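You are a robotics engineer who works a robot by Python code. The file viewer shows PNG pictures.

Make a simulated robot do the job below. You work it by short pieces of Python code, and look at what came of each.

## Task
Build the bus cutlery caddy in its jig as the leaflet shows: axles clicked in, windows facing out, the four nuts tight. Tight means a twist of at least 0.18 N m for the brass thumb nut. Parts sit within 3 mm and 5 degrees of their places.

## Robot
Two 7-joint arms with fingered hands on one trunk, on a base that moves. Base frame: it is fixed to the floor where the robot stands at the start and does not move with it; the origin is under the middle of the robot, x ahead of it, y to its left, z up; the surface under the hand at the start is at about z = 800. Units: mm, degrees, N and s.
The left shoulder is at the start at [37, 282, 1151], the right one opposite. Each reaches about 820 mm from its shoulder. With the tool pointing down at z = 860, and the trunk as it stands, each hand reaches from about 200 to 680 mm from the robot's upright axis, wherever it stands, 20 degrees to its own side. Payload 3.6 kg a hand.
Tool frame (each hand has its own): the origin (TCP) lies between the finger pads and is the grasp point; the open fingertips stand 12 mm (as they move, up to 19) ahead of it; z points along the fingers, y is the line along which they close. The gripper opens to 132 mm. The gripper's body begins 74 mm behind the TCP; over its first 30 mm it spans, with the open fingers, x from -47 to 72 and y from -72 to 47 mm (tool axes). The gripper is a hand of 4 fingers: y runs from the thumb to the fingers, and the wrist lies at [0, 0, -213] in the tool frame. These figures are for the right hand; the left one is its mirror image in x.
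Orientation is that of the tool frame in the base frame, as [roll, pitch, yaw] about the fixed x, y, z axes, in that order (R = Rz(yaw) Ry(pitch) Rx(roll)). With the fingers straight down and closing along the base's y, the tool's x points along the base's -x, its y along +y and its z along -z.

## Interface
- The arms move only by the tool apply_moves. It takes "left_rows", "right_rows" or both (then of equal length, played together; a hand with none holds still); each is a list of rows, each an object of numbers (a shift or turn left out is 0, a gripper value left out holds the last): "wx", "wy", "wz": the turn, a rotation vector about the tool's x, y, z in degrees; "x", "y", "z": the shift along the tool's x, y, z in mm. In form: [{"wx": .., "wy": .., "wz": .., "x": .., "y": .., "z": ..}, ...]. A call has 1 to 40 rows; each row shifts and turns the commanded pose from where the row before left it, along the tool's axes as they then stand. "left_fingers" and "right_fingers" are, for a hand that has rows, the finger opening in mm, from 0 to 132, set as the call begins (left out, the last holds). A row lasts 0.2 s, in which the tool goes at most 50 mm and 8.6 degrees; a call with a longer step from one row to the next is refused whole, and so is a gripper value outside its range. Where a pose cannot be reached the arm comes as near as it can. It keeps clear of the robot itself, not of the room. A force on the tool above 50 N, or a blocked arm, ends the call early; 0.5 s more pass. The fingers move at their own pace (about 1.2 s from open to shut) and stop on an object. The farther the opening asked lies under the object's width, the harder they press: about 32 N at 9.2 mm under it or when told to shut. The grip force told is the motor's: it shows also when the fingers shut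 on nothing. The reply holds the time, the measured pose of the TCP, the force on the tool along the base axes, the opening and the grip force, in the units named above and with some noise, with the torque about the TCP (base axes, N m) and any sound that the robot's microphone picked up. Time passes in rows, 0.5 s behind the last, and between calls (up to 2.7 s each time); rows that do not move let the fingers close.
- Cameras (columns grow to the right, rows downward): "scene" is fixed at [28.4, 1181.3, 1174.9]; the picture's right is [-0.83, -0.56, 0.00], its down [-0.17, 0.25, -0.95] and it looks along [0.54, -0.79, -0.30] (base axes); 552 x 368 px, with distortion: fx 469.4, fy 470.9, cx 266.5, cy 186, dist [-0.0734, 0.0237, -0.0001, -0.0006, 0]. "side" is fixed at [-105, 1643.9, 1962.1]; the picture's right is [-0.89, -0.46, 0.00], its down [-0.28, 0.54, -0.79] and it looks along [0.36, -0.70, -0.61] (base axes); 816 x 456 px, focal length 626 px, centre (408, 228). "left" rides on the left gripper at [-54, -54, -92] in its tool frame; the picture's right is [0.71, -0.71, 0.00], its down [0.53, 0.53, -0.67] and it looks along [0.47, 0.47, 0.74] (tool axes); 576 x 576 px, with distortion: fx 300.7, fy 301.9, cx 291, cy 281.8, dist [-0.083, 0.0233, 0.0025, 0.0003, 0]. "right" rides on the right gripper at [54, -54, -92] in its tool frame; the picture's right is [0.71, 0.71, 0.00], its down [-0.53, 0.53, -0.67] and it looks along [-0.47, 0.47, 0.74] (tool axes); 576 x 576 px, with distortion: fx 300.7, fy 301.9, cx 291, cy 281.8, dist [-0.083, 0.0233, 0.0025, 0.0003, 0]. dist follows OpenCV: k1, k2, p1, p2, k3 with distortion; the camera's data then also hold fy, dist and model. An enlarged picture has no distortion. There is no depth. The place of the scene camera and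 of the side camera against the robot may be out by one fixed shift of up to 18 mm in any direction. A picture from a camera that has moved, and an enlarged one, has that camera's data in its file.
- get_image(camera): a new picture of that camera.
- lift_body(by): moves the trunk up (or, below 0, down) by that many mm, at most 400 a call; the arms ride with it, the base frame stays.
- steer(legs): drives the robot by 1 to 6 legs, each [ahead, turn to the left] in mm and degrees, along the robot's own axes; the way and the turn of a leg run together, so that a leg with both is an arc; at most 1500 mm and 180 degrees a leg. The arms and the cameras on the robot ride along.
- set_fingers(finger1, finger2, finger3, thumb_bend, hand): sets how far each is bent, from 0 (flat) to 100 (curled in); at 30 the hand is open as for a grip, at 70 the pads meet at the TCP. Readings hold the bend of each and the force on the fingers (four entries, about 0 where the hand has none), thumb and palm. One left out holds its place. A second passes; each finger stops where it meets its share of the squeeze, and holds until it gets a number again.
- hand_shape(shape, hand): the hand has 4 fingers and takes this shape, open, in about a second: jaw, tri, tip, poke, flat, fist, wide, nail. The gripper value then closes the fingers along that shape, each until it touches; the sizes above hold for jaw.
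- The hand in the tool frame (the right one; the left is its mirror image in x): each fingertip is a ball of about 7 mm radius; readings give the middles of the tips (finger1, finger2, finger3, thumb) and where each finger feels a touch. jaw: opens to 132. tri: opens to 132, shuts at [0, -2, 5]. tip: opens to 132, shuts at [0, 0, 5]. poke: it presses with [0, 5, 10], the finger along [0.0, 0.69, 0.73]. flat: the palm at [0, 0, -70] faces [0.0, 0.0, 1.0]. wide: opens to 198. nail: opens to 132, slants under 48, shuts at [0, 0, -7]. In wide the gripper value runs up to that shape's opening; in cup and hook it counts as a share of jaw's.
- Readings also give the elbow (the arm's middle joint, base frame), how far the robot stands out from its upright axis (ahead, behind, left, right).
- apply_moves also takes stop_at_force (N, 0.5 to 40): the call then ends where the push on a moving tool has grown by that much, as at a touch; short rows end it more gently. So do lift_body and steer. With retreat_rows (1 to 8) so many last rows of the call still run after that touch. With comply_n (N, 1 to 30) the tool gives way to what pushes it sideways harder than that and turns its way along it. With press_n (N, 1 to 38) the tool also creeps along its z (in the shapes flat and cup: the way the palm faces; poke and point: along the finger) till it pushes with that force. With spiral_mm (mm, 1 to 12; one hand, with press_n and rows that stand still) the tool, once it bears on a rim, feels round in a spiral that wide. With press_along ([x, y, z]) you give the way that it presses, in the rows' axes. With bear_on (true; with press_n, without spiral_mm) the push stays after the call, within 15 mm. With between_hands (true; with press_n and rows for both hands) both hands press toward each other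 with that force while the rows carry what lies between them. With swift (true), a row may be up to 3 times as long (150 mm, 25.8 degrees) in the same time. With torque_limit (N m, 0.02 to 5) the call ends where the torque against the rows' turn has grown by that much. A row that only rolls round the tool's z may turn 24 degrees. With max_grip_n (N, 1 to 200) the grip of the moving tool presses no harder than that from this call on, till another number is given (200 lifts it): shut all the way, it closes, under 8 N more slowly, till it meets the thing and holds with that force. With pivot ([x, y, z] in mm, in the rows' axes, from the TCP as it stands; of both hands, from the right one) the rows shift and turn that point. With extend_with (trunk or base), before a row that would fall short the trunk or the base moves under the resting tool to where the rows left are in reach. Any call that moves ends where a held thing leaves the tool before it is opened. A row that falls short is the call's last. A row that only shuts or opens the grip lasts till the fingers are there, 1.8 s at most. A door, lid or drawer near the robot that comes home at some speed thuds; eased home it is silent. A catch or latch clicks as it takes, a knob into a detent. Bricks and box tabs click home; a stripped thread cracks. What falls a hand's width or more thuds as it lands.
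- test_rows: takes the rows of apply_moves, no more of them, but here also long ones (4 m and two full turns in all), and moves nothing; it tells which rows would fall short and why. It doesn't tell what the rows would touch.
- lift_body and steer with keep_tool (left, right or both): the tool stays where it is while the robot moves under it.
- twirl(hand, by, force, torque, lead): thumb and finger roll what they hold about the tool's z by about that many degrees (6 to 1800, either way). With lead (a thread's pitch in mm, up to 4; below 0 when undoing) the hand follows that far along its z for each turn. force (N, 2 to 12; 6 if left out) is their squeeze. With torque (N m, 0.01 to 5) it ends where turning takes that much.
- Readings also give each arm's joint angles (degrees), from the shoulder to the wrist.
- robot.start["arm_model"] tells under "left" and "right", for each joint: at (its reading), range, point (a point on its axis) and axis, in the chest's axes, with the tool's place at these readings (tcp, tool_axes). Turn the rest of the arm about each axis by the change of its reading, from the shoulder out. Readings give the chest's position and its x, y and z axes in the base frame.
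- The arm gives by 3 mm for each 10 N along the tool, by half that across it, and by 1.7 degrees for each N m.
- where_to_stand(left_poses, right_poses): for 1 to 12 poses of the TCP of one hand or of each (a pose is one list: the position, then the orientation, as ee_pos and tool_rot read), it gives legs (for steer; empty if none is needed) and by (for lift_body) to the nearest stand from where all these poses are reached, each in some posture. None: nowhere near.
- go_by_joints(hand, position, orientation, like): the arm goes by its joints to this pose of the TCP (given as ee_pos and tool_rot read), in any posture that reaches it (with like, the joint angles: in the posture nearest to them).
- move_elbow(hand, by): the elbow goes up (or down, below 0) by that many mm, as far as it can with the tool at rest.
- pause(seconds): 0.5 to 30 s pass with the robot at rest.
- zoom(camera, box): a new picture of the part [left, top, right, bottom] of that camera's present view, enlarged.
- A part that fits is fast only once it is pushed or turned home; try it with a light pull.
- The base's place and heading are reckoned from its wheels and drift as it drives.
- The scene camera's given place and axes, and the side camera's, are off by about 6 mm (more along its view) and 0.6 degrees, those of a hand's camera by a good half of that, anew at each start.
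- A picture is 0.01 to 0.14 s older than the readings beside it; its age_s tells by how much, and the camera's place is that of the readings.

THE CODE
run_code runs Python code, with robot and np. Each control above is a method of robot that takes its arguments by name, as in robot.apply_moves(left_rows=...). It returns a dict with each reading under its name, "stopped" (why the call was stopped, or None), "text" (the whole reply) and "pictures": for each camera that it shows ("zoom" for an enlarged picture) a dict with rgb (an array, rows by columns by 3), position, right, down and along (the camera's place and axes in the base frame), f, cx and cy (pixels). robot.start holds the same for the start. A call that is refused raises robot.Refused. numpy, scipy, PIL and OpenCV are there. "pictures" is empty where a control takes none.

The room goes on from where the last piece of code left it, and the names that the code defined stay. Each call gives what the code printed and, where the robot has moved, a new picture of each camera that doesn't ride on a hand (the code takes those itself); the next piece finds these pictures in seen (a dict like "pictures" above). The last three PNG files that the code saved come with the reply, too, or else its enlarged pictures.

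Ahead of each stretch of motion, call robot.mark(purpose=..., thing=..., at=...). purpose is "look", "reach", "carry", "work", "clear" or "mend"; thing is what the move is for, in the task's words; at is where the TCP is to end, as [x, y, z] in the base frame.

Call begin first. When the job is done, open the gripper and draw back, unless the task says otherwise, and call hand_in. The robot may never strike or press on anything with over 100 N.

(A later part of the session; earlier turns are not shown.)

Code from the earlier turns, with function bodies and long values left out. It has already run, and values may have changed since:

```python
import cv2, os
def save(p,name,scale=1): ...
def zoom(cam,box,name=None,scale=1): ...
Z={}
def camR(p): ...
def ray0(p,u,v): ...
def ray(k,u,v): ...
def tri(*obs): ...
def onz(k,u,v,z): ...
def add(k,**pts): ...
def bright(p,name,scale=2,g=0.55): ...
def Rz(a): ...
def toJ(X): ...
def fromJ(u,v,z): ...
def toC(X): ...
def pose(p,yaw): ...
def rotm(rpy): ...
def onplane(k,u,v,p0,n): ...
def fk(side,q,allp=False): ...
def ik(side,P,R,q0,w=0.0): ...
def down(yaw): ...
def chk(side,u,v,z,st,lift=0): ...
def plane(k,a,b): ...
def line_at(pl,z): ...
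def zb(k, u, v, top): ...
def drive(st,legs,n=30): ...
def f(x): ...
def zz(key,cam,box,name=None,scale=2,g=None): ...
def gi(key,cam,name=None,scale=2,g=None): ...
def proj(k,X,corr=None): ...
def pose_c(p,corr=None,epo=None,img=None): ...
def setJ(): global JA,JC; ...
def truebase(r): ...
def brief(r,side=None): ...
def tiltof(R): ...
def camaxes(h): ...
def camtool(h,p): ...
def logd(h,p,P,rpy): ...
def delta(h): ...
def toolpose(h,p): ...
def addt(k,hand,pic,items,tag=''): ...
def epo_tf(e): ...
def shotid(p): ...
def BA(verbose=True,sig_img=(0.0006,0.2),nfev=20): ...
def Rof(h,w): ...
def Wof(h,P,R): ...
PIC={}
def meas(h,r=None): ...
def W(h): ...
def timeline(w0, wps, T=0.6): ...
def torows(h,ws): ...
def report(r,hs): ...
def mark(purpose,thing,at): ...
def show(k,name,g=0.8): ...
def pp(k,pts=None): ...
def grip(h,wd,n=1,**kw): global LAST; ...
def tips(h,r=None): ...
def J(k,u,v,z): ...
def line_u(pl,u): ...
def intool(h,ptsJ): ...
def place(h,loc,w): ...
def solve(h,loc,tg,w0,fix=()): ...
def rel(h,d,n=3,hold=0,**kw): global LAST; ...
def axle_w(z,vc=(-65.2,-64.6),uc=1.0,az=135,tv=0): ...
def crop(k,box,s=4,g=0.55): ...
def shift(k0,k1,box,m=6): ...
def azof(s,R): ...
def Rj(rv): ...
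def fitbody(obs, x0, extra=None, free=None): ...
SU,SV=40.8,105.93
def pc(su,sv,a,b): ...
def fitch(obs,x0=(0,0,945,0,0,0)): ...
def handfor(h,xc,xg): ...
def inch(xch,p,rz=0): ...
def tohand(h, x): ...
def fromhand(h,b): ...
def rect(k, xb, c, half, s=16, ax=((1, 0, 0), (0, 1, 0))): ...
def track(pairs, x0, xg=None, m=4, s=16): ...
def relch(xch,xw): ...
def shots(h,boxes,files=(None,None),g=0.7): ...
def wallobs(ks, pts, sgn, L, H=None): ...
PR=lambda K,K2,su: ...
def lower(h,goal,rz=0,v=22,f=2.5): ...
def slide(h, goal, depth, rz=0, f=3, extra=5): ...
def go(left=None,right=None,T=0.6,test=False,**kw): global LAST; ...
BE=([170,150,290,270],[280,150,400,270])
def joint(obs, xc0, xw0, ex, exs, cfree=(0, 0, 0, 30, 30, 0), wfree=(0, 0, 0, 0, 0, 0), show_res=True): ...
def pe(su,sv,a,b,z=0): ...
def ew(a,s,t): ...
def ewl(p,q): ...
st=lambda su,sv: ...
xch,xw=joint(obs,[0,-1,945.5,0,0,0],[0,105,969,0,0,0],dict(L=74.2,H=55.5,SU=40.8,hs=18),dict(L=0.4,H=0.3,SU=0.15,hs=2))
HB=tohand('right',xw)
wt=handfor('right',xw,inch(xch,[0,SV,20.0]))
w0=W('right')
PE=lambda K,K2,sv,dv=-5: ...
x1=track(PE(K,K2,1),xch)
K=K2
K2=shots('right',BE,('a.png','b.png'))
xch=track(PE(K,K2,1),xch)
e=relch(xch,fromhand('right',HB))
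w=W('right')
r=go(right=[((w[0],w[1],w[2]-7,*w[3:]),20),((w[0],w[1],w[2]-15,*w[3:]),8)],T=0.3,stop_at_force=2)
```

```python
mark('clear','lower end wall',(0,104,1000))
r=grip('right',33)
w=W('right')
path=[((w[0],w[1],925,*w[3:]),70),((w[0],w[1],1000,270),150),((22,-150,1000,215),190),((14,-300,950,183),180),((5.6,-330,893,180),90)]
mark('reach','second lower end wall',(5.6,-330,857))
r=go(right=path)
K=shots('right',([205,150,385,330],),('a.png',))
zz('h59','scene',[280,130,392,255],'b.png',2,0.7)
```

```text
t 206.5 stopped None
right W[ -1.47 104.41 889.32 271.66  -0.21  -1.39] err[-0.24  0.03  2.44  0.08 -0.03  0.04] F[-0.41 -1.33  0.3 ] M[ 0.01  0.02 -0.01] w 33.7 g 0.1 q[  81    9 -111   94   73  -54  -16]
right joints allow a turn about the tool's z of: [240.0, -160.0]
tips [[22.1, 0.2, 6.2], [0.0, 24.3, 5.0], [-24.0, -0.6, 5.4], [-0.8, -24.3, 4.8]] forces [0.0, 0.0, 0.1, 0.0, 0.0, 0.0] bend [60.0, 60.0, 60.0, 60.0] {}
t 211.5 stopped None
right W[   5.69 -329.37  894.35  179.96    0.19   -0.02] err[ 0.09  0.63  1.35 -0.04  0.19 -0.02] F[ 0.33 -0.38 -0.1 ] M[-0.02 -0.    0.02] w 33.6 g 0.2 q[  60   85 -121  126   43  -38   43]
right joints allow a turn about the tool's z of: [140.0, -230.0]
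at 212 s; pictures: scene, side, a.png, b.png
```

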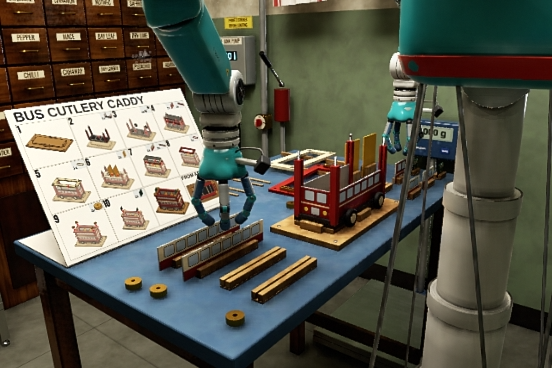

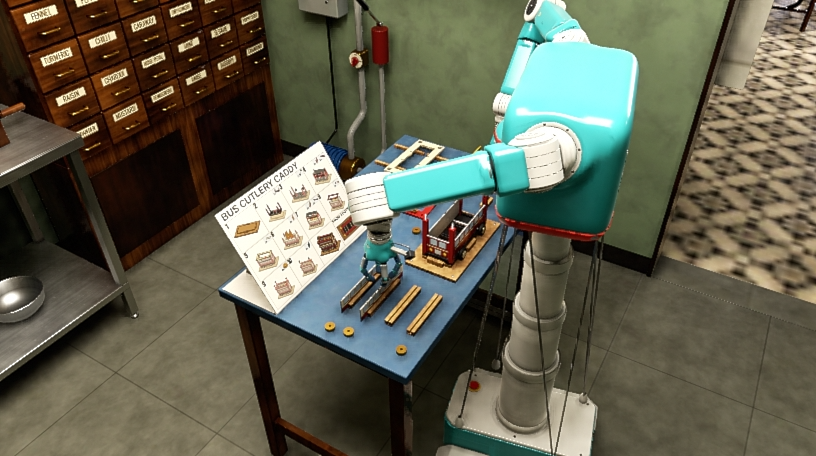

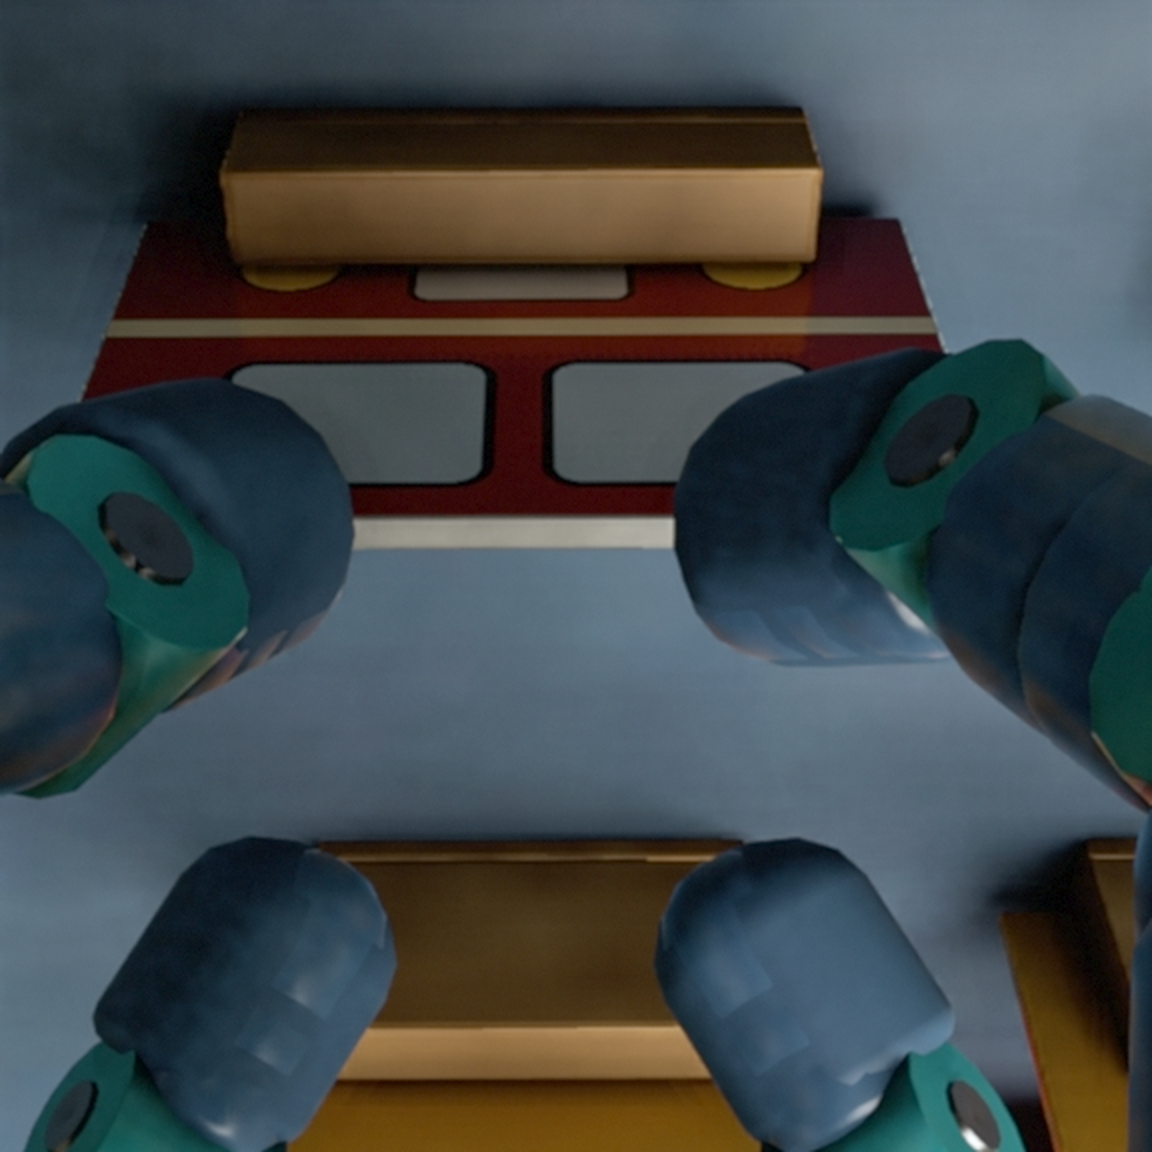

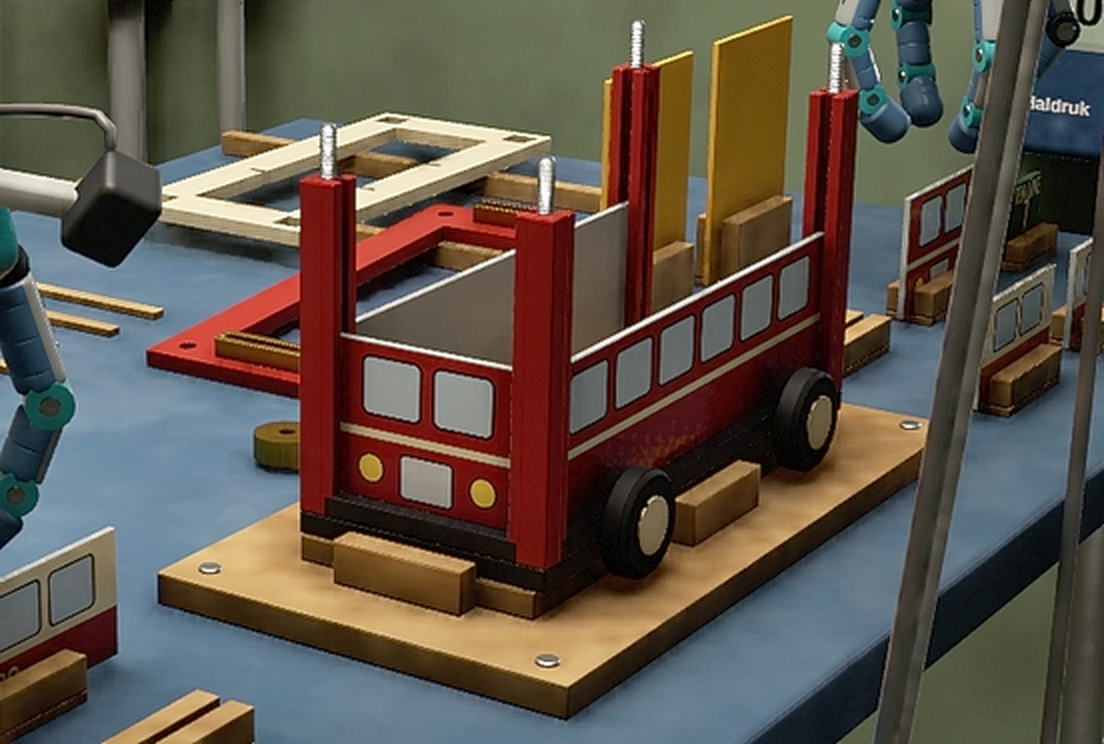

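```python
a,=K
def pickplate(h,k,p1,p2,t1,t2,H,az,zb=803.3,dz=-2):
    b1,b2=J(k,*p1,zb),J(k,*p2,zb); d=b1-b2; d=d*np.sign(d[1]); c=(b1+b2)/2; t=(J(k,*t1,zb+H)+J(k,*t2,zb+H))/2
    print('L',np.linalg.norm(d).round(2),'bottom',c.round(2),'top',t.round(2))
    return (t[0],c[1],zb+H+dz,az+np.degrees(np.arctan2(-d[0],d[1])),0,0)
g=pickplate('right',a,(147,222),(899,217),(511,515),(511,548),55.3,180); print(g)
r=go(right=[(g,45)],T=0.5)
r=grip('right',0,max_grip_n=25)
w=W('right')
path=[((w[0],w[1],885,w[3],w[4],w[5]),60),((28,-270,985,210),150),((36,-175,1032,250),150),((14,-120,1032,267),120),((0.5,-107,1022,270.2),60)]
go(right=path,test=True)
```

```text
L 75.15 bottom [   5.44 -329.48  803.3 ] top [   7.02 -329.9   858.6 ]
(np.float64(7.0153254144185695), np.float64(-329.4816073023968), 856.5999999999999, np.float64(180.11724347851336), 0, 0)
t 213.2 stopped None
right W[   8.07 -330.33  856.09  179.95   -0.51    0.06] err[ 1.06 -0.84 -0.51 -0.17 -0.51  0.06] F[ 0.53 -0.47  0.  ] M[ 0.    0.   -0.01] w 33.6 g 0.0 q[  54   79 -119  120   38  -36   47]
right joints allow a turn about the tool's z of: [240.0, -240.0]
t 215.1 stopped None
right W[   7.69 -330.26  856.01  179.98   -0.45    0.03] err[ 0.67 -0.78 -0.59 -0.14 -0.45  0.03] F[-1.1  -0.07 -0.4 ] M[-0.    0.02  0.01] w 3.8 g 25.0 q[  54   79 -119  120   38  -36   47]
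right joints allow a turn about the tool's z of: [240.0, -240.0]
tips [[6.9, 0.5, 5.7], [-0.1, 6.6, 5.5], [-7.1, -0.6, 3.9], [-0.5, -7.4, 4.7]] forces [24.6, 25.2, 24.6, 0.0, 25.9, 0.0] bend [70.0, 70.0, 70.0, 68.0] {'right_touch': [[5.2, 3.6, 7.7], [2.0, 4.8, 5.3], [-4.5, -1.7, 5.7], [-2.3, -3.8, 3.6]]}
19 rows
every row is in reach
at 215 s; pictures: scene, side
```

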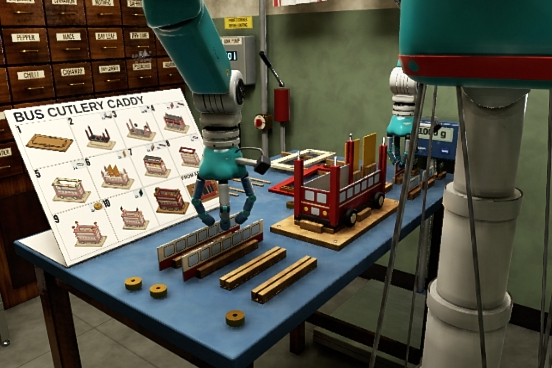

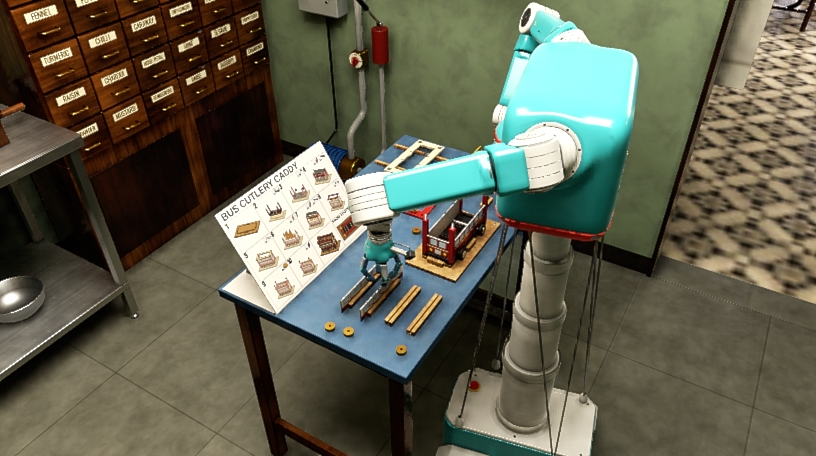

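```python
mark('carry','second lower end wall',(0.5,-107,890))
r=go(right=path)
K=shots('right',BE,('a.png','b.png'))
zz('r_top','right',[240,240,336,336],None,2,0.7)
zz('h60','scene',[325,90,417,151],'c.png',2,0.7)
```

```text
t 219.3 stopped None
right W[   0.87 -107.28 1022.21  270.39    0.1    -0.1 ] err[ 0.37 -0.28  0.21  0.19  0.1  -0.1 ] F[-0.17 -0.41 -0.2 ] M[-0.01 -0.02  0.03] w 3.9 g 25.0 q[  94   52 -117  141   66  -56  -12]
right joints allow a turn about the tool's z of: [200.0, -190.0]
at 219 s; pictures: scene, side, a.png, b.png, c.png
```

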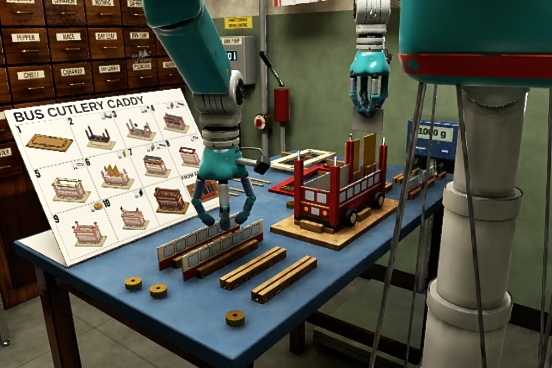

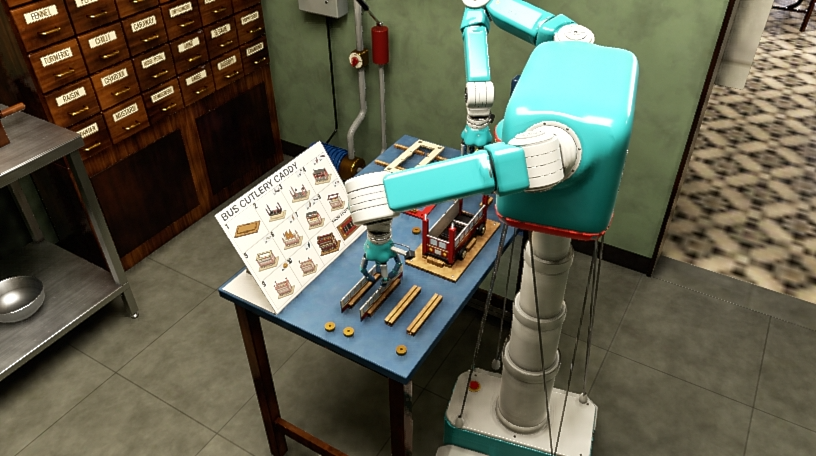

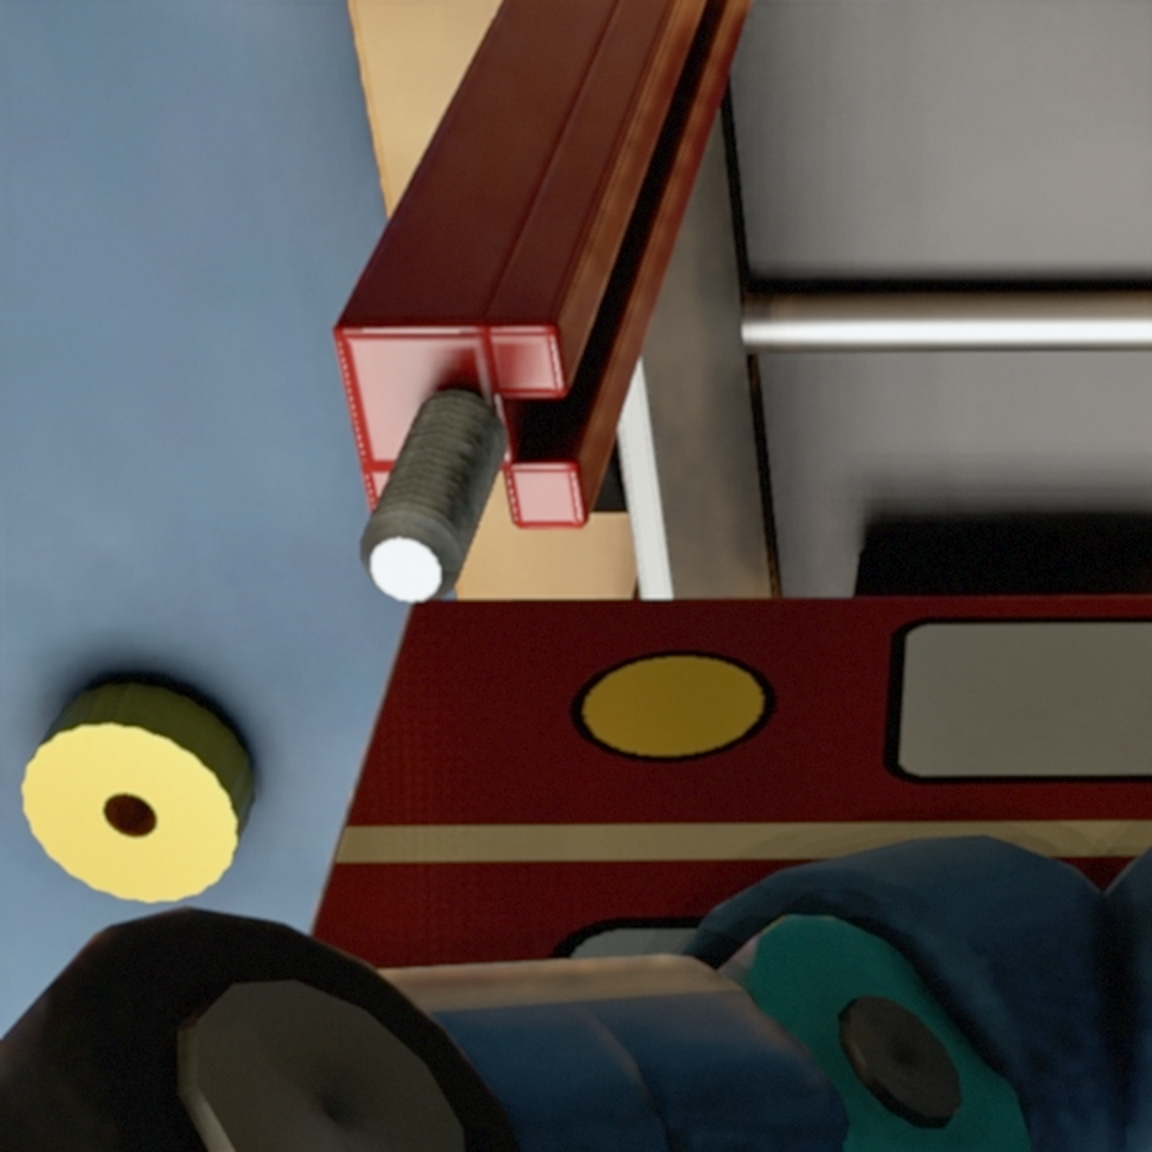

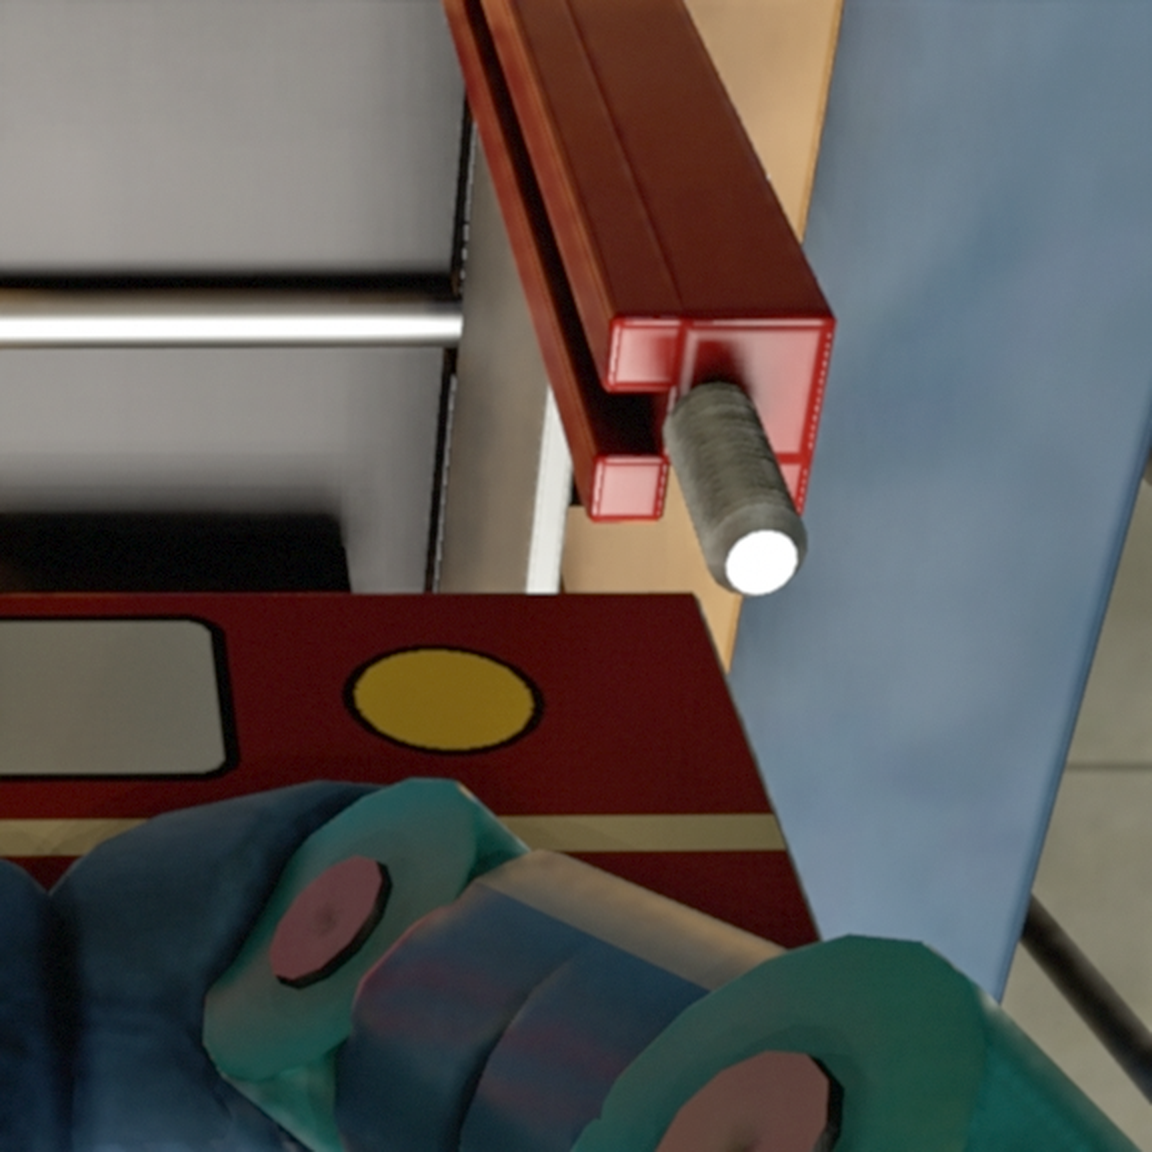

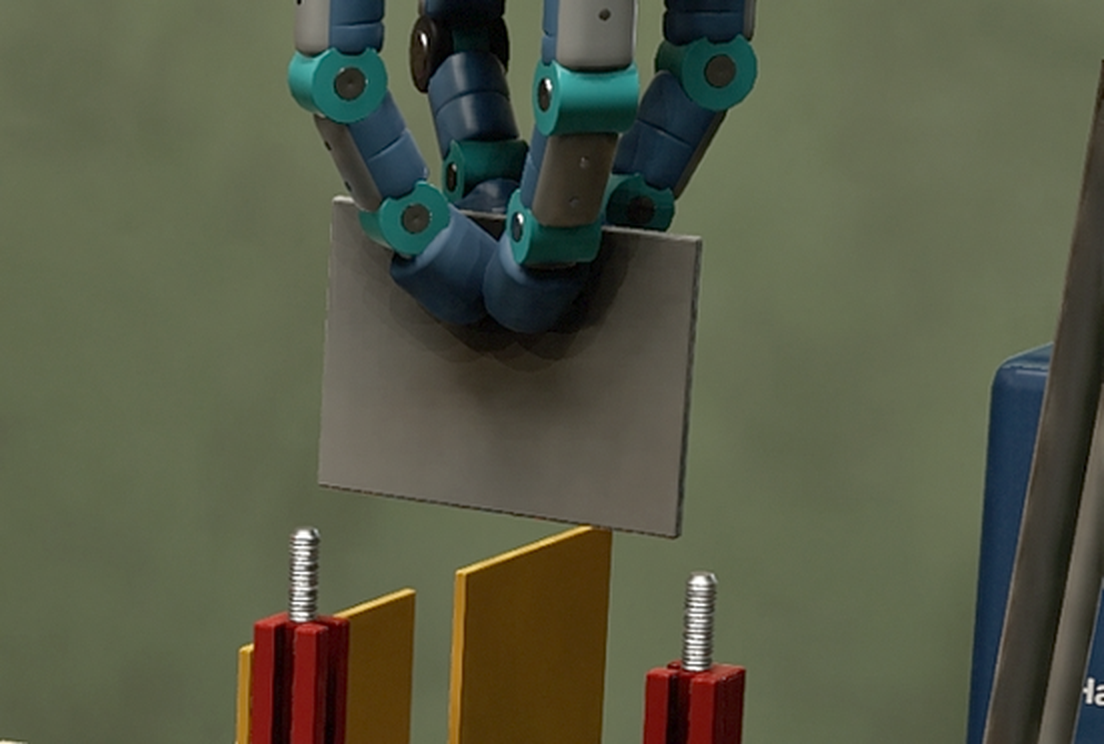

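```python
def band(k,x,y0=420,y1=680):
    g=Z[k]['rgb'][y0//2:y1//2,x//2-6:x//2+7].astype(float); g=(g[...,0]*0.3+g[...,1]*0.7).mean(1); g=np.sqrt(g)
    d=np.gradient(cv2.GaussianBlur(g.reshape(-1,1),(0,0),0.8).ravel())
    best=max(((d[i]-d[j],i,j) for i in range(len(d)) for j in range(i+22,min(len(d),i+36))))
    return (x,y0+2*best[1]+0.5),(x,y0+2*best[2]+0.5)
t1,t2=band('r_top',520),band('r_top',900); print(t1,t2)
a,b=K; s='h60'
obs=[('w',a,(413,601),ew(1,-1,0)),('w',b,(696,593),ew(-1,-1,0)),('w',a,(311,932),ewl((1,-1,0),(1,-1,1))),('w',b,(822,938),ewl((-1,-1,0),(-1,-1,1))),
 ('w','r_top',t1[0],ewl((1,-1,1),(-1,-1,1))),('w','r_top',t2[0],ewl((1,-1,1),(-1,-1,1))),('w','r_top',t1[1],ewl((1,1,1),(-1,1,1))),('w','r_top',t2[1],ewl((1,1,1),(-1,1,1))),
 ('w',s,(332,199),ew(1,1,1)),('w',s,(696,240),ew(-1,1,1)),('w',s,(318,485),ew(1,1,0)),('w',s,(676,539),ew(-1,1,0))]
obs+=[('c',a,p,pe(1,-1,*m)) for p,m in [((334,326),(6.8,-6.8)),((560,323),(-6.8,-6.8)),((570,397),(-6.8,-2.25)),((581,461),(-6.8,2.25)),((589,527),(-6.8,6.8)),((516,528),(-2.25,6.8))]]
obs+=[('c',b,p,pe(-1,-1,*m)) for p,m in [((612,317),(6.8,-6.8)),((837,318),(-6.8,-6.8)),((604,391),(6.8,-2.25)),((594,455),(6.8,2.25)),((588,521),(6.8,6.8)),((661,520),(2.25,6.8))]]
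obs+=[('c',a,(405,569),st(1,-1)),('c',b,(762,562),st(-1,-1)),('c',s,(305,531),st(1,-1)),('c',s,(702,576),st(-1,-1))]
obs+=[('c',s,p,pe(1,-1,*m)) for p,m in [((254,623),(6.8,6.8)),((349,618),(-6.8,-6.8))]]+[('c',s,p,pe(-1,-1,*m)) for p,m in [((646,673),(6.8,6.8)),((746,668),(-6.8,-6.8))]]
EX=dict(L=74.45,H=55.1,SU=40.88,hs=18.17); EXS=dict(L=0.2,H=0.2,SU=0.05,hs=0.1)
xch,xw=joint(obs,[0,-1,945.5,0,0,0],[0,-106,969,0,0,0],EX,EXS)
xch[3:5]=0; HB=tohand('right',xw)
wt=handfor('right',xw,inch(xch,[0,-SV,20.0])); w0=W('right'); print(wt-w0)
path=[((wt[0],wt[1],w0[2]-1,*wt[3:]),15),(tuple(wt),15)]
go(right=path,T=0.4,test=True)
```

```text
((520, 540.5), (520, 594.5)) ((900, 534.5), (900, 590.5))
chassis [  0.5   -1.19 946.12  -0.    -0.     0.35] part [   2.39 -107.82  972.03   -1.71   -1.84   -0.61] {'L': np.float64(74.46), 'H': np.float64(55.08), 'SU': np.float64(40.92), 'hs': np.float64(18.2)} off [-1.46  0.82 -0.74]
rel [   1.24 -106.65   25.91   -1.71   -1.83   -0.96] sd [0.04 0.11 0.19 0.14 0.09 0.1 ]
[[0, 0], [1, -1], [0], [1], [-5], [-5], [6], [5], [0, 1], [1, 2], [0, 0], [-1, -1], [2, -1], [-3, 1], [-2, -2], [-3, 1], [-1, 1], [2, 0], [2, 1], [-2, -1], [1, -3], [3, 1], [1, 1], [-2, 2], [4, 0], [-2, 0], [0, -2], [-1, -2], [0, 1], [1, 1], [0, 0], [-1, 0]]
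[ 0.38 -0.8  -5.9   0.96  1.86 -1.69]
5 rows
every row is in reach
at 219 s; pictures: scene, side
```

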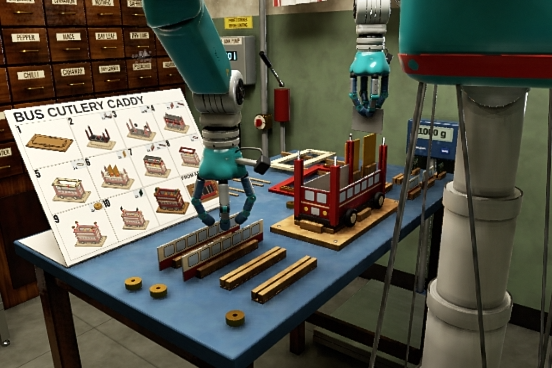

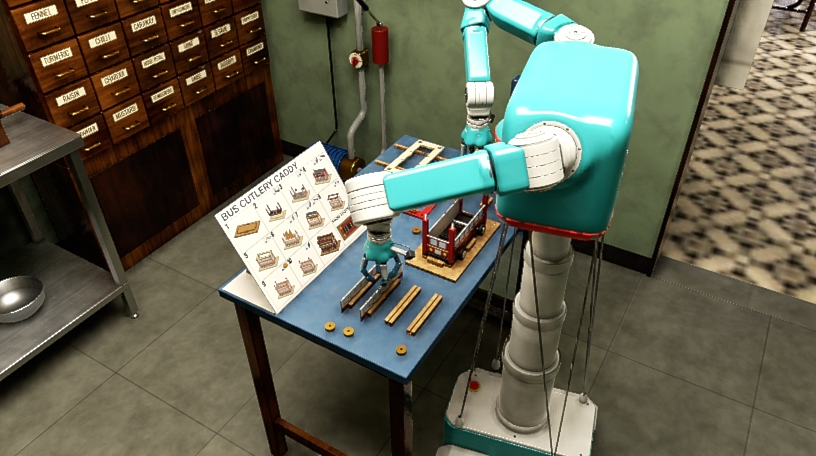

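```python
r=go(right=path,T=0.4)
K2=shots('right',BE)
xch=track(PE(K,K2,-1),xch); e=relch(xch,fromhand('right',HB)); print('rel',e.round(2)); sl=shift(K[0],K2[0],(280,320,400,390)),shift(K[1],K2[1],(165,315,280,385)); print(sl); K=K2
assert np.abs(e[:2]-[0,-SV]).max()<1.6 and max(np.abs(s_[:2]).max() for s_ in sl)<2
r=lower('right',[0,-SV,3.0])
K2=shots('right',BE,('a.png','b.png'))
xch=track(PE(K,K2,-1),xch); e=relch(xch,fromhand('right',HB)); print('rel',e.round(2)); print(shift(K[0],K2[0],(280,320,400,390)),shift(K[1],K2[1],(165,315,280,385)))
if not r['stopped'] and abs(e[1]+SV)+abs(e[5])*0.65<0.9 and abs(e[0])<0.9:
    r=slide('right',[0,-SV,1.0],106,f=2.5,extra=6); print(r['right_finger forces'])
    zz('h61','scene',[320,120,412,215],'c.png',2,0.7)
```

```text
t 220.3 stopped None
right W[  -0.54 -109.   1016.49  271.29    2.03   -1.62] err[-1.78 -0.92  0.17 -0.07  0.08  0.17] F[-0.43 -1.03 -0.6 ] M[-0.05  0.02  0.02] w 3.9 g 24.6 q[  93   53 -118  140   66  -53  -16]
right joints allow a turn about the tool's z of: [200.0, -190.0]
chassis [ -0.39  -1.93 946.6    0.    -0.     0.27] match [0.99, 0.98]
rel [  -0.8  -106.26   19.69   -0.17    0.08    0.02]
(array([ 0.12, -0.12,  1.  ]), array([0.  , 0.12, 1.  ]))
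move [  0.74   0.18 -16.69  -0.02  -0.08  -0.17]
t 222.1 stopped None
right W[   1.55 -106.2   999.47  271.27    1.93   -1.55] err[ 1.35  2.62 -0.33  0.   -0.02  0.24] F[ 0.66 -0.86 -0.6 ] M[0.04 0.   0.02] w 4.1 g 25.6 q[  90   52 -118  138   63  -53  -15]
right joints allow a turn about the tool's z of: [200.0, -190.0]
chassis [  0.54  -0.05 946.6    0.    -0.     0.27] match [0.8, 0.77]
rel [   0.44 -105.4     2.67   -0.24   -0.02    0.01]
[ 0.75 -0.5   1.  ] [0.75 0.5  1.  ]
move [-0.42 -0.75 -1.67 -0.    0.02 -0.24]
t 228.8 stopped stopped in row 31 (right hand): the force on the tool changed by as much as was asked; the commanded pose now lies on the row's line, as far along as the tool got
right W[   0.53 -107.14  886.72  271.27    1.83   -2.15] err[-0.59 -0.2   1.92  0.01 -0.12 -0.36] F[-0.25  0.79  2.5 ] M[-0.01 -0.06  0.03] w 4.1 g 25.6 q[  75   43 -122  123   49  -49  -13]
right joints allow a turn about the tool's z of: [290.0, -190.0]
stopped in row 31 (right hand): the force on the tool changed by as much as was asked; the commanded pose now lies on the row's line, as far along as the tool got
[33.0, 33.1, 27.2, 0.0, 27.9, 0.7]
at 229 s; pictures: scene, side, a.png, b.png, c.png
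```

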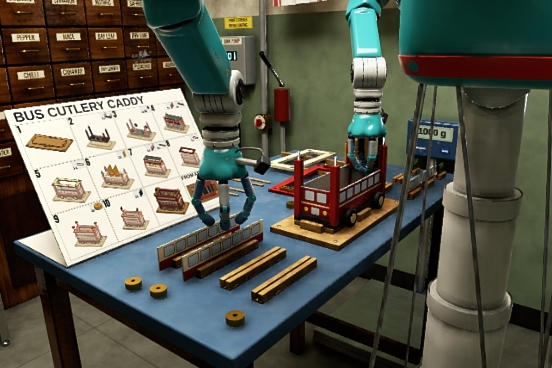

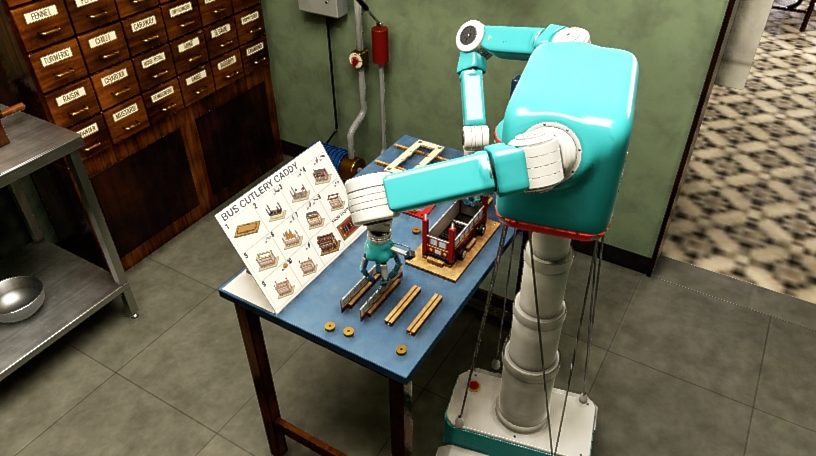

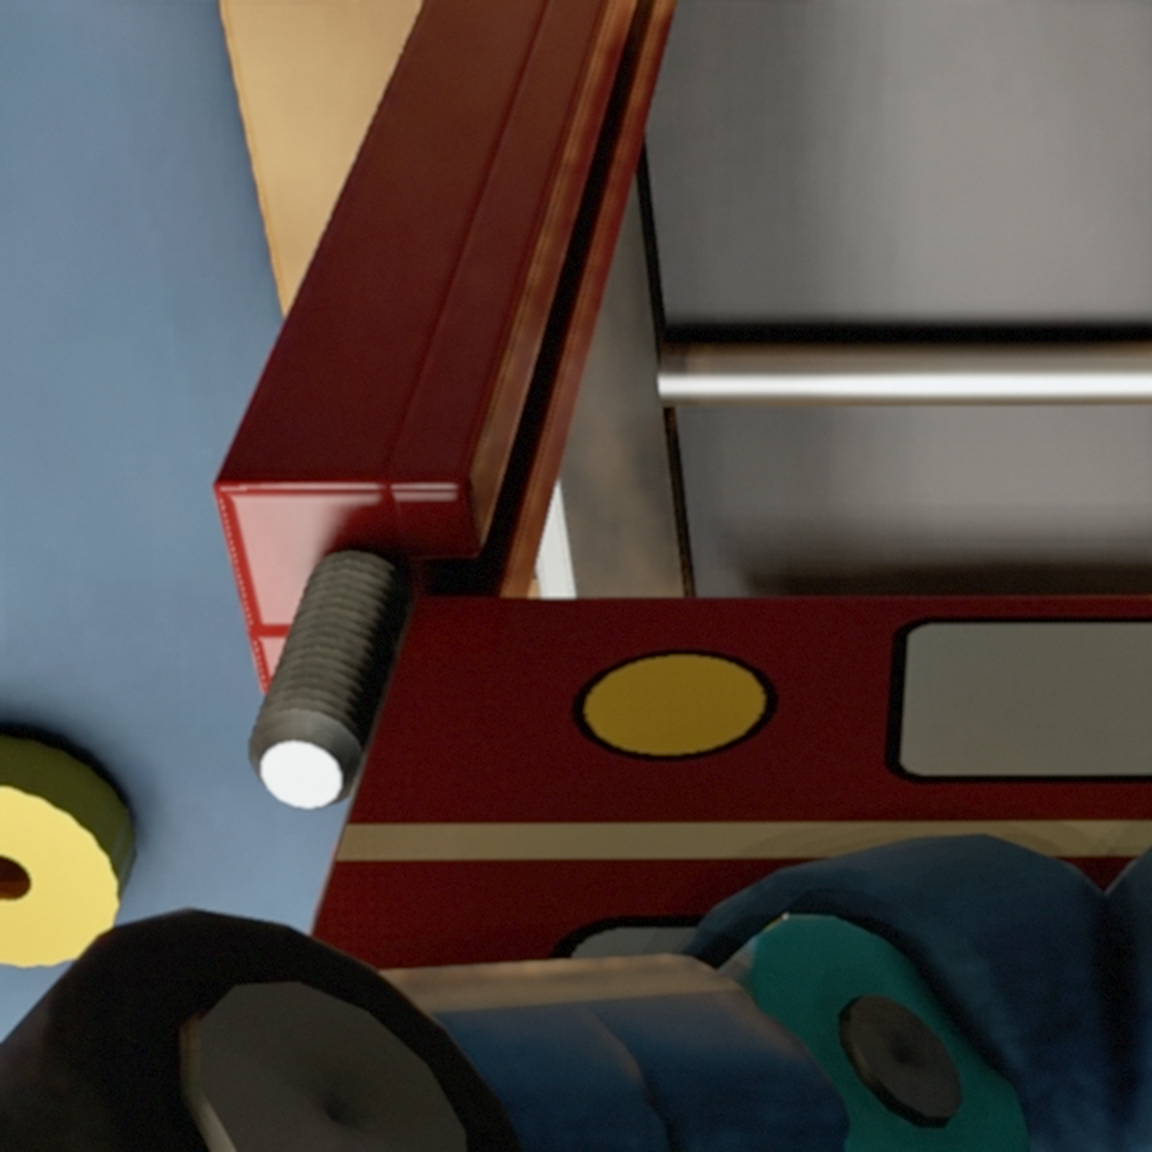

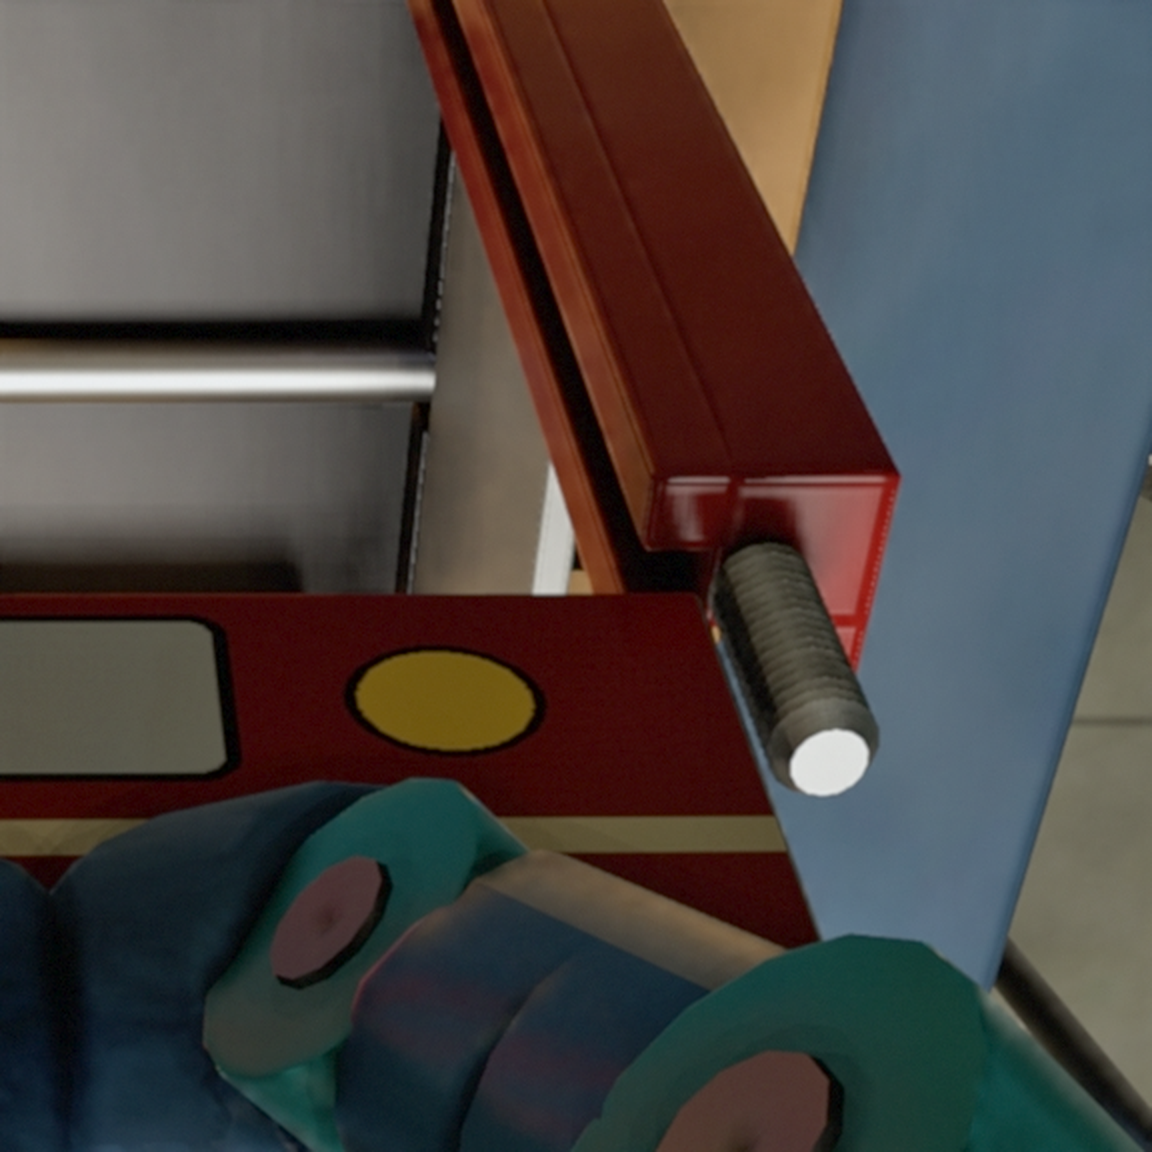

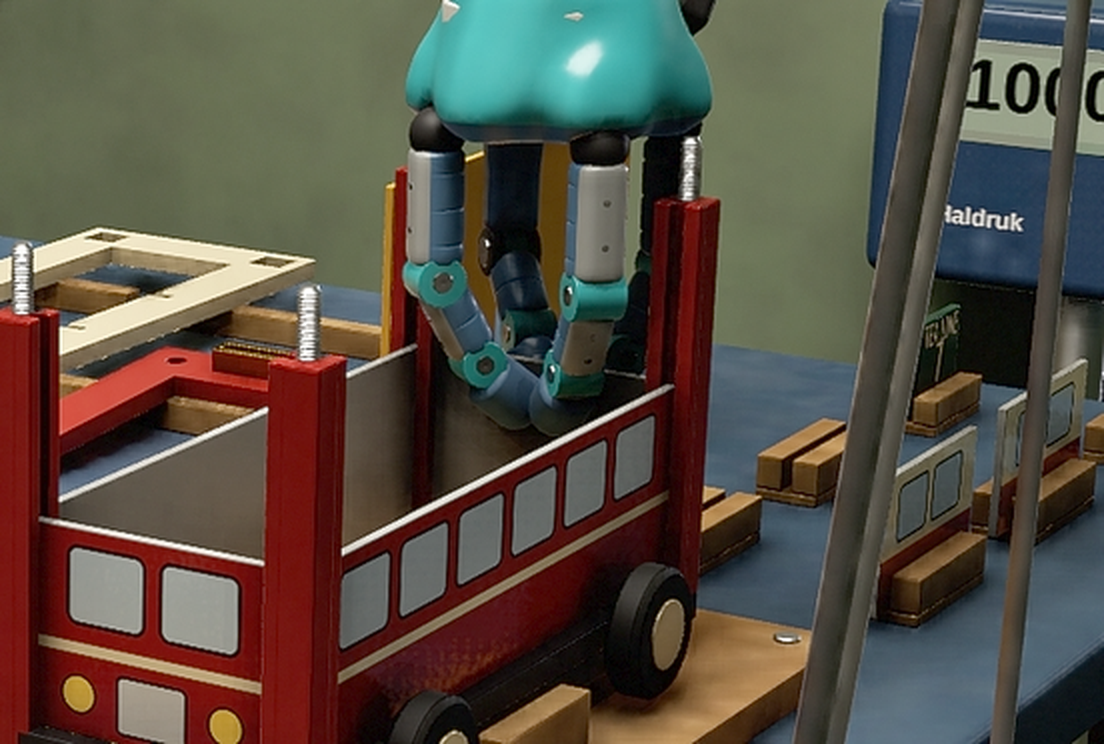

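```python
mark('clear','second lower end wall',(0,-107,1000))
r=grip('right',33)
w=W('right')
path=[((w[0],w[1],925,*w[3:]),70),((w[0]+3,w[1],1000,268),150),((170,-250,975,205),200),((283,-333,890,181),170),((288.7,-335.7,856,180),80)]
mark('reach','deck',(288.7,-335.7,819))
r=go(right=path)
show(PIC['right'],'a.png',0.8)
zz('h62','scene',[280,130,392,255],'b.png',2,0.7)
```

```text
t 230.2 stopped None
right W[   0.35 -107.34  886.26  271.26    1.84   -2.1 ] err[-0.77 -0.4   1.46 -0.01 -0.12 -0.31] F[0.79 0.25 1.6 ] M[-0.05 -0.06  0.02] w 32.2 g 0.1 q[  75   43 -122  123   49  -49  -13]
right joints allow a turn about the tool's z of: [290.0, -190.0]
tips [[23.6, 0.1, 5.7], [0.3, 23.6, 4.7], [-23.3, -0.4, 5.5], [0.2, -23.8, 6.4]] forces [0.0, 0.0, 0.1, 0.0, 0.0, 1.1] bend [60.0, 60.0, 60.0, 61.0] {}
t 235.3 stopped None
right W[ 289.83 -335.63  854.96  179.92    0.27    0.08] err[ 1.13  0.07 -1.04 -0.08  0.27  0.08] F[ 0.51 -0.17 -0.6 ] M[0.02 0.04 0.  ] w 32.0 g 0.1 q[  62   53 -106   52  113  -46  -28]
right joints allow a turn about the tool's z of: [220.0, -140.0]
at 235 s; pictures: scene, side, a.png, b.png
```

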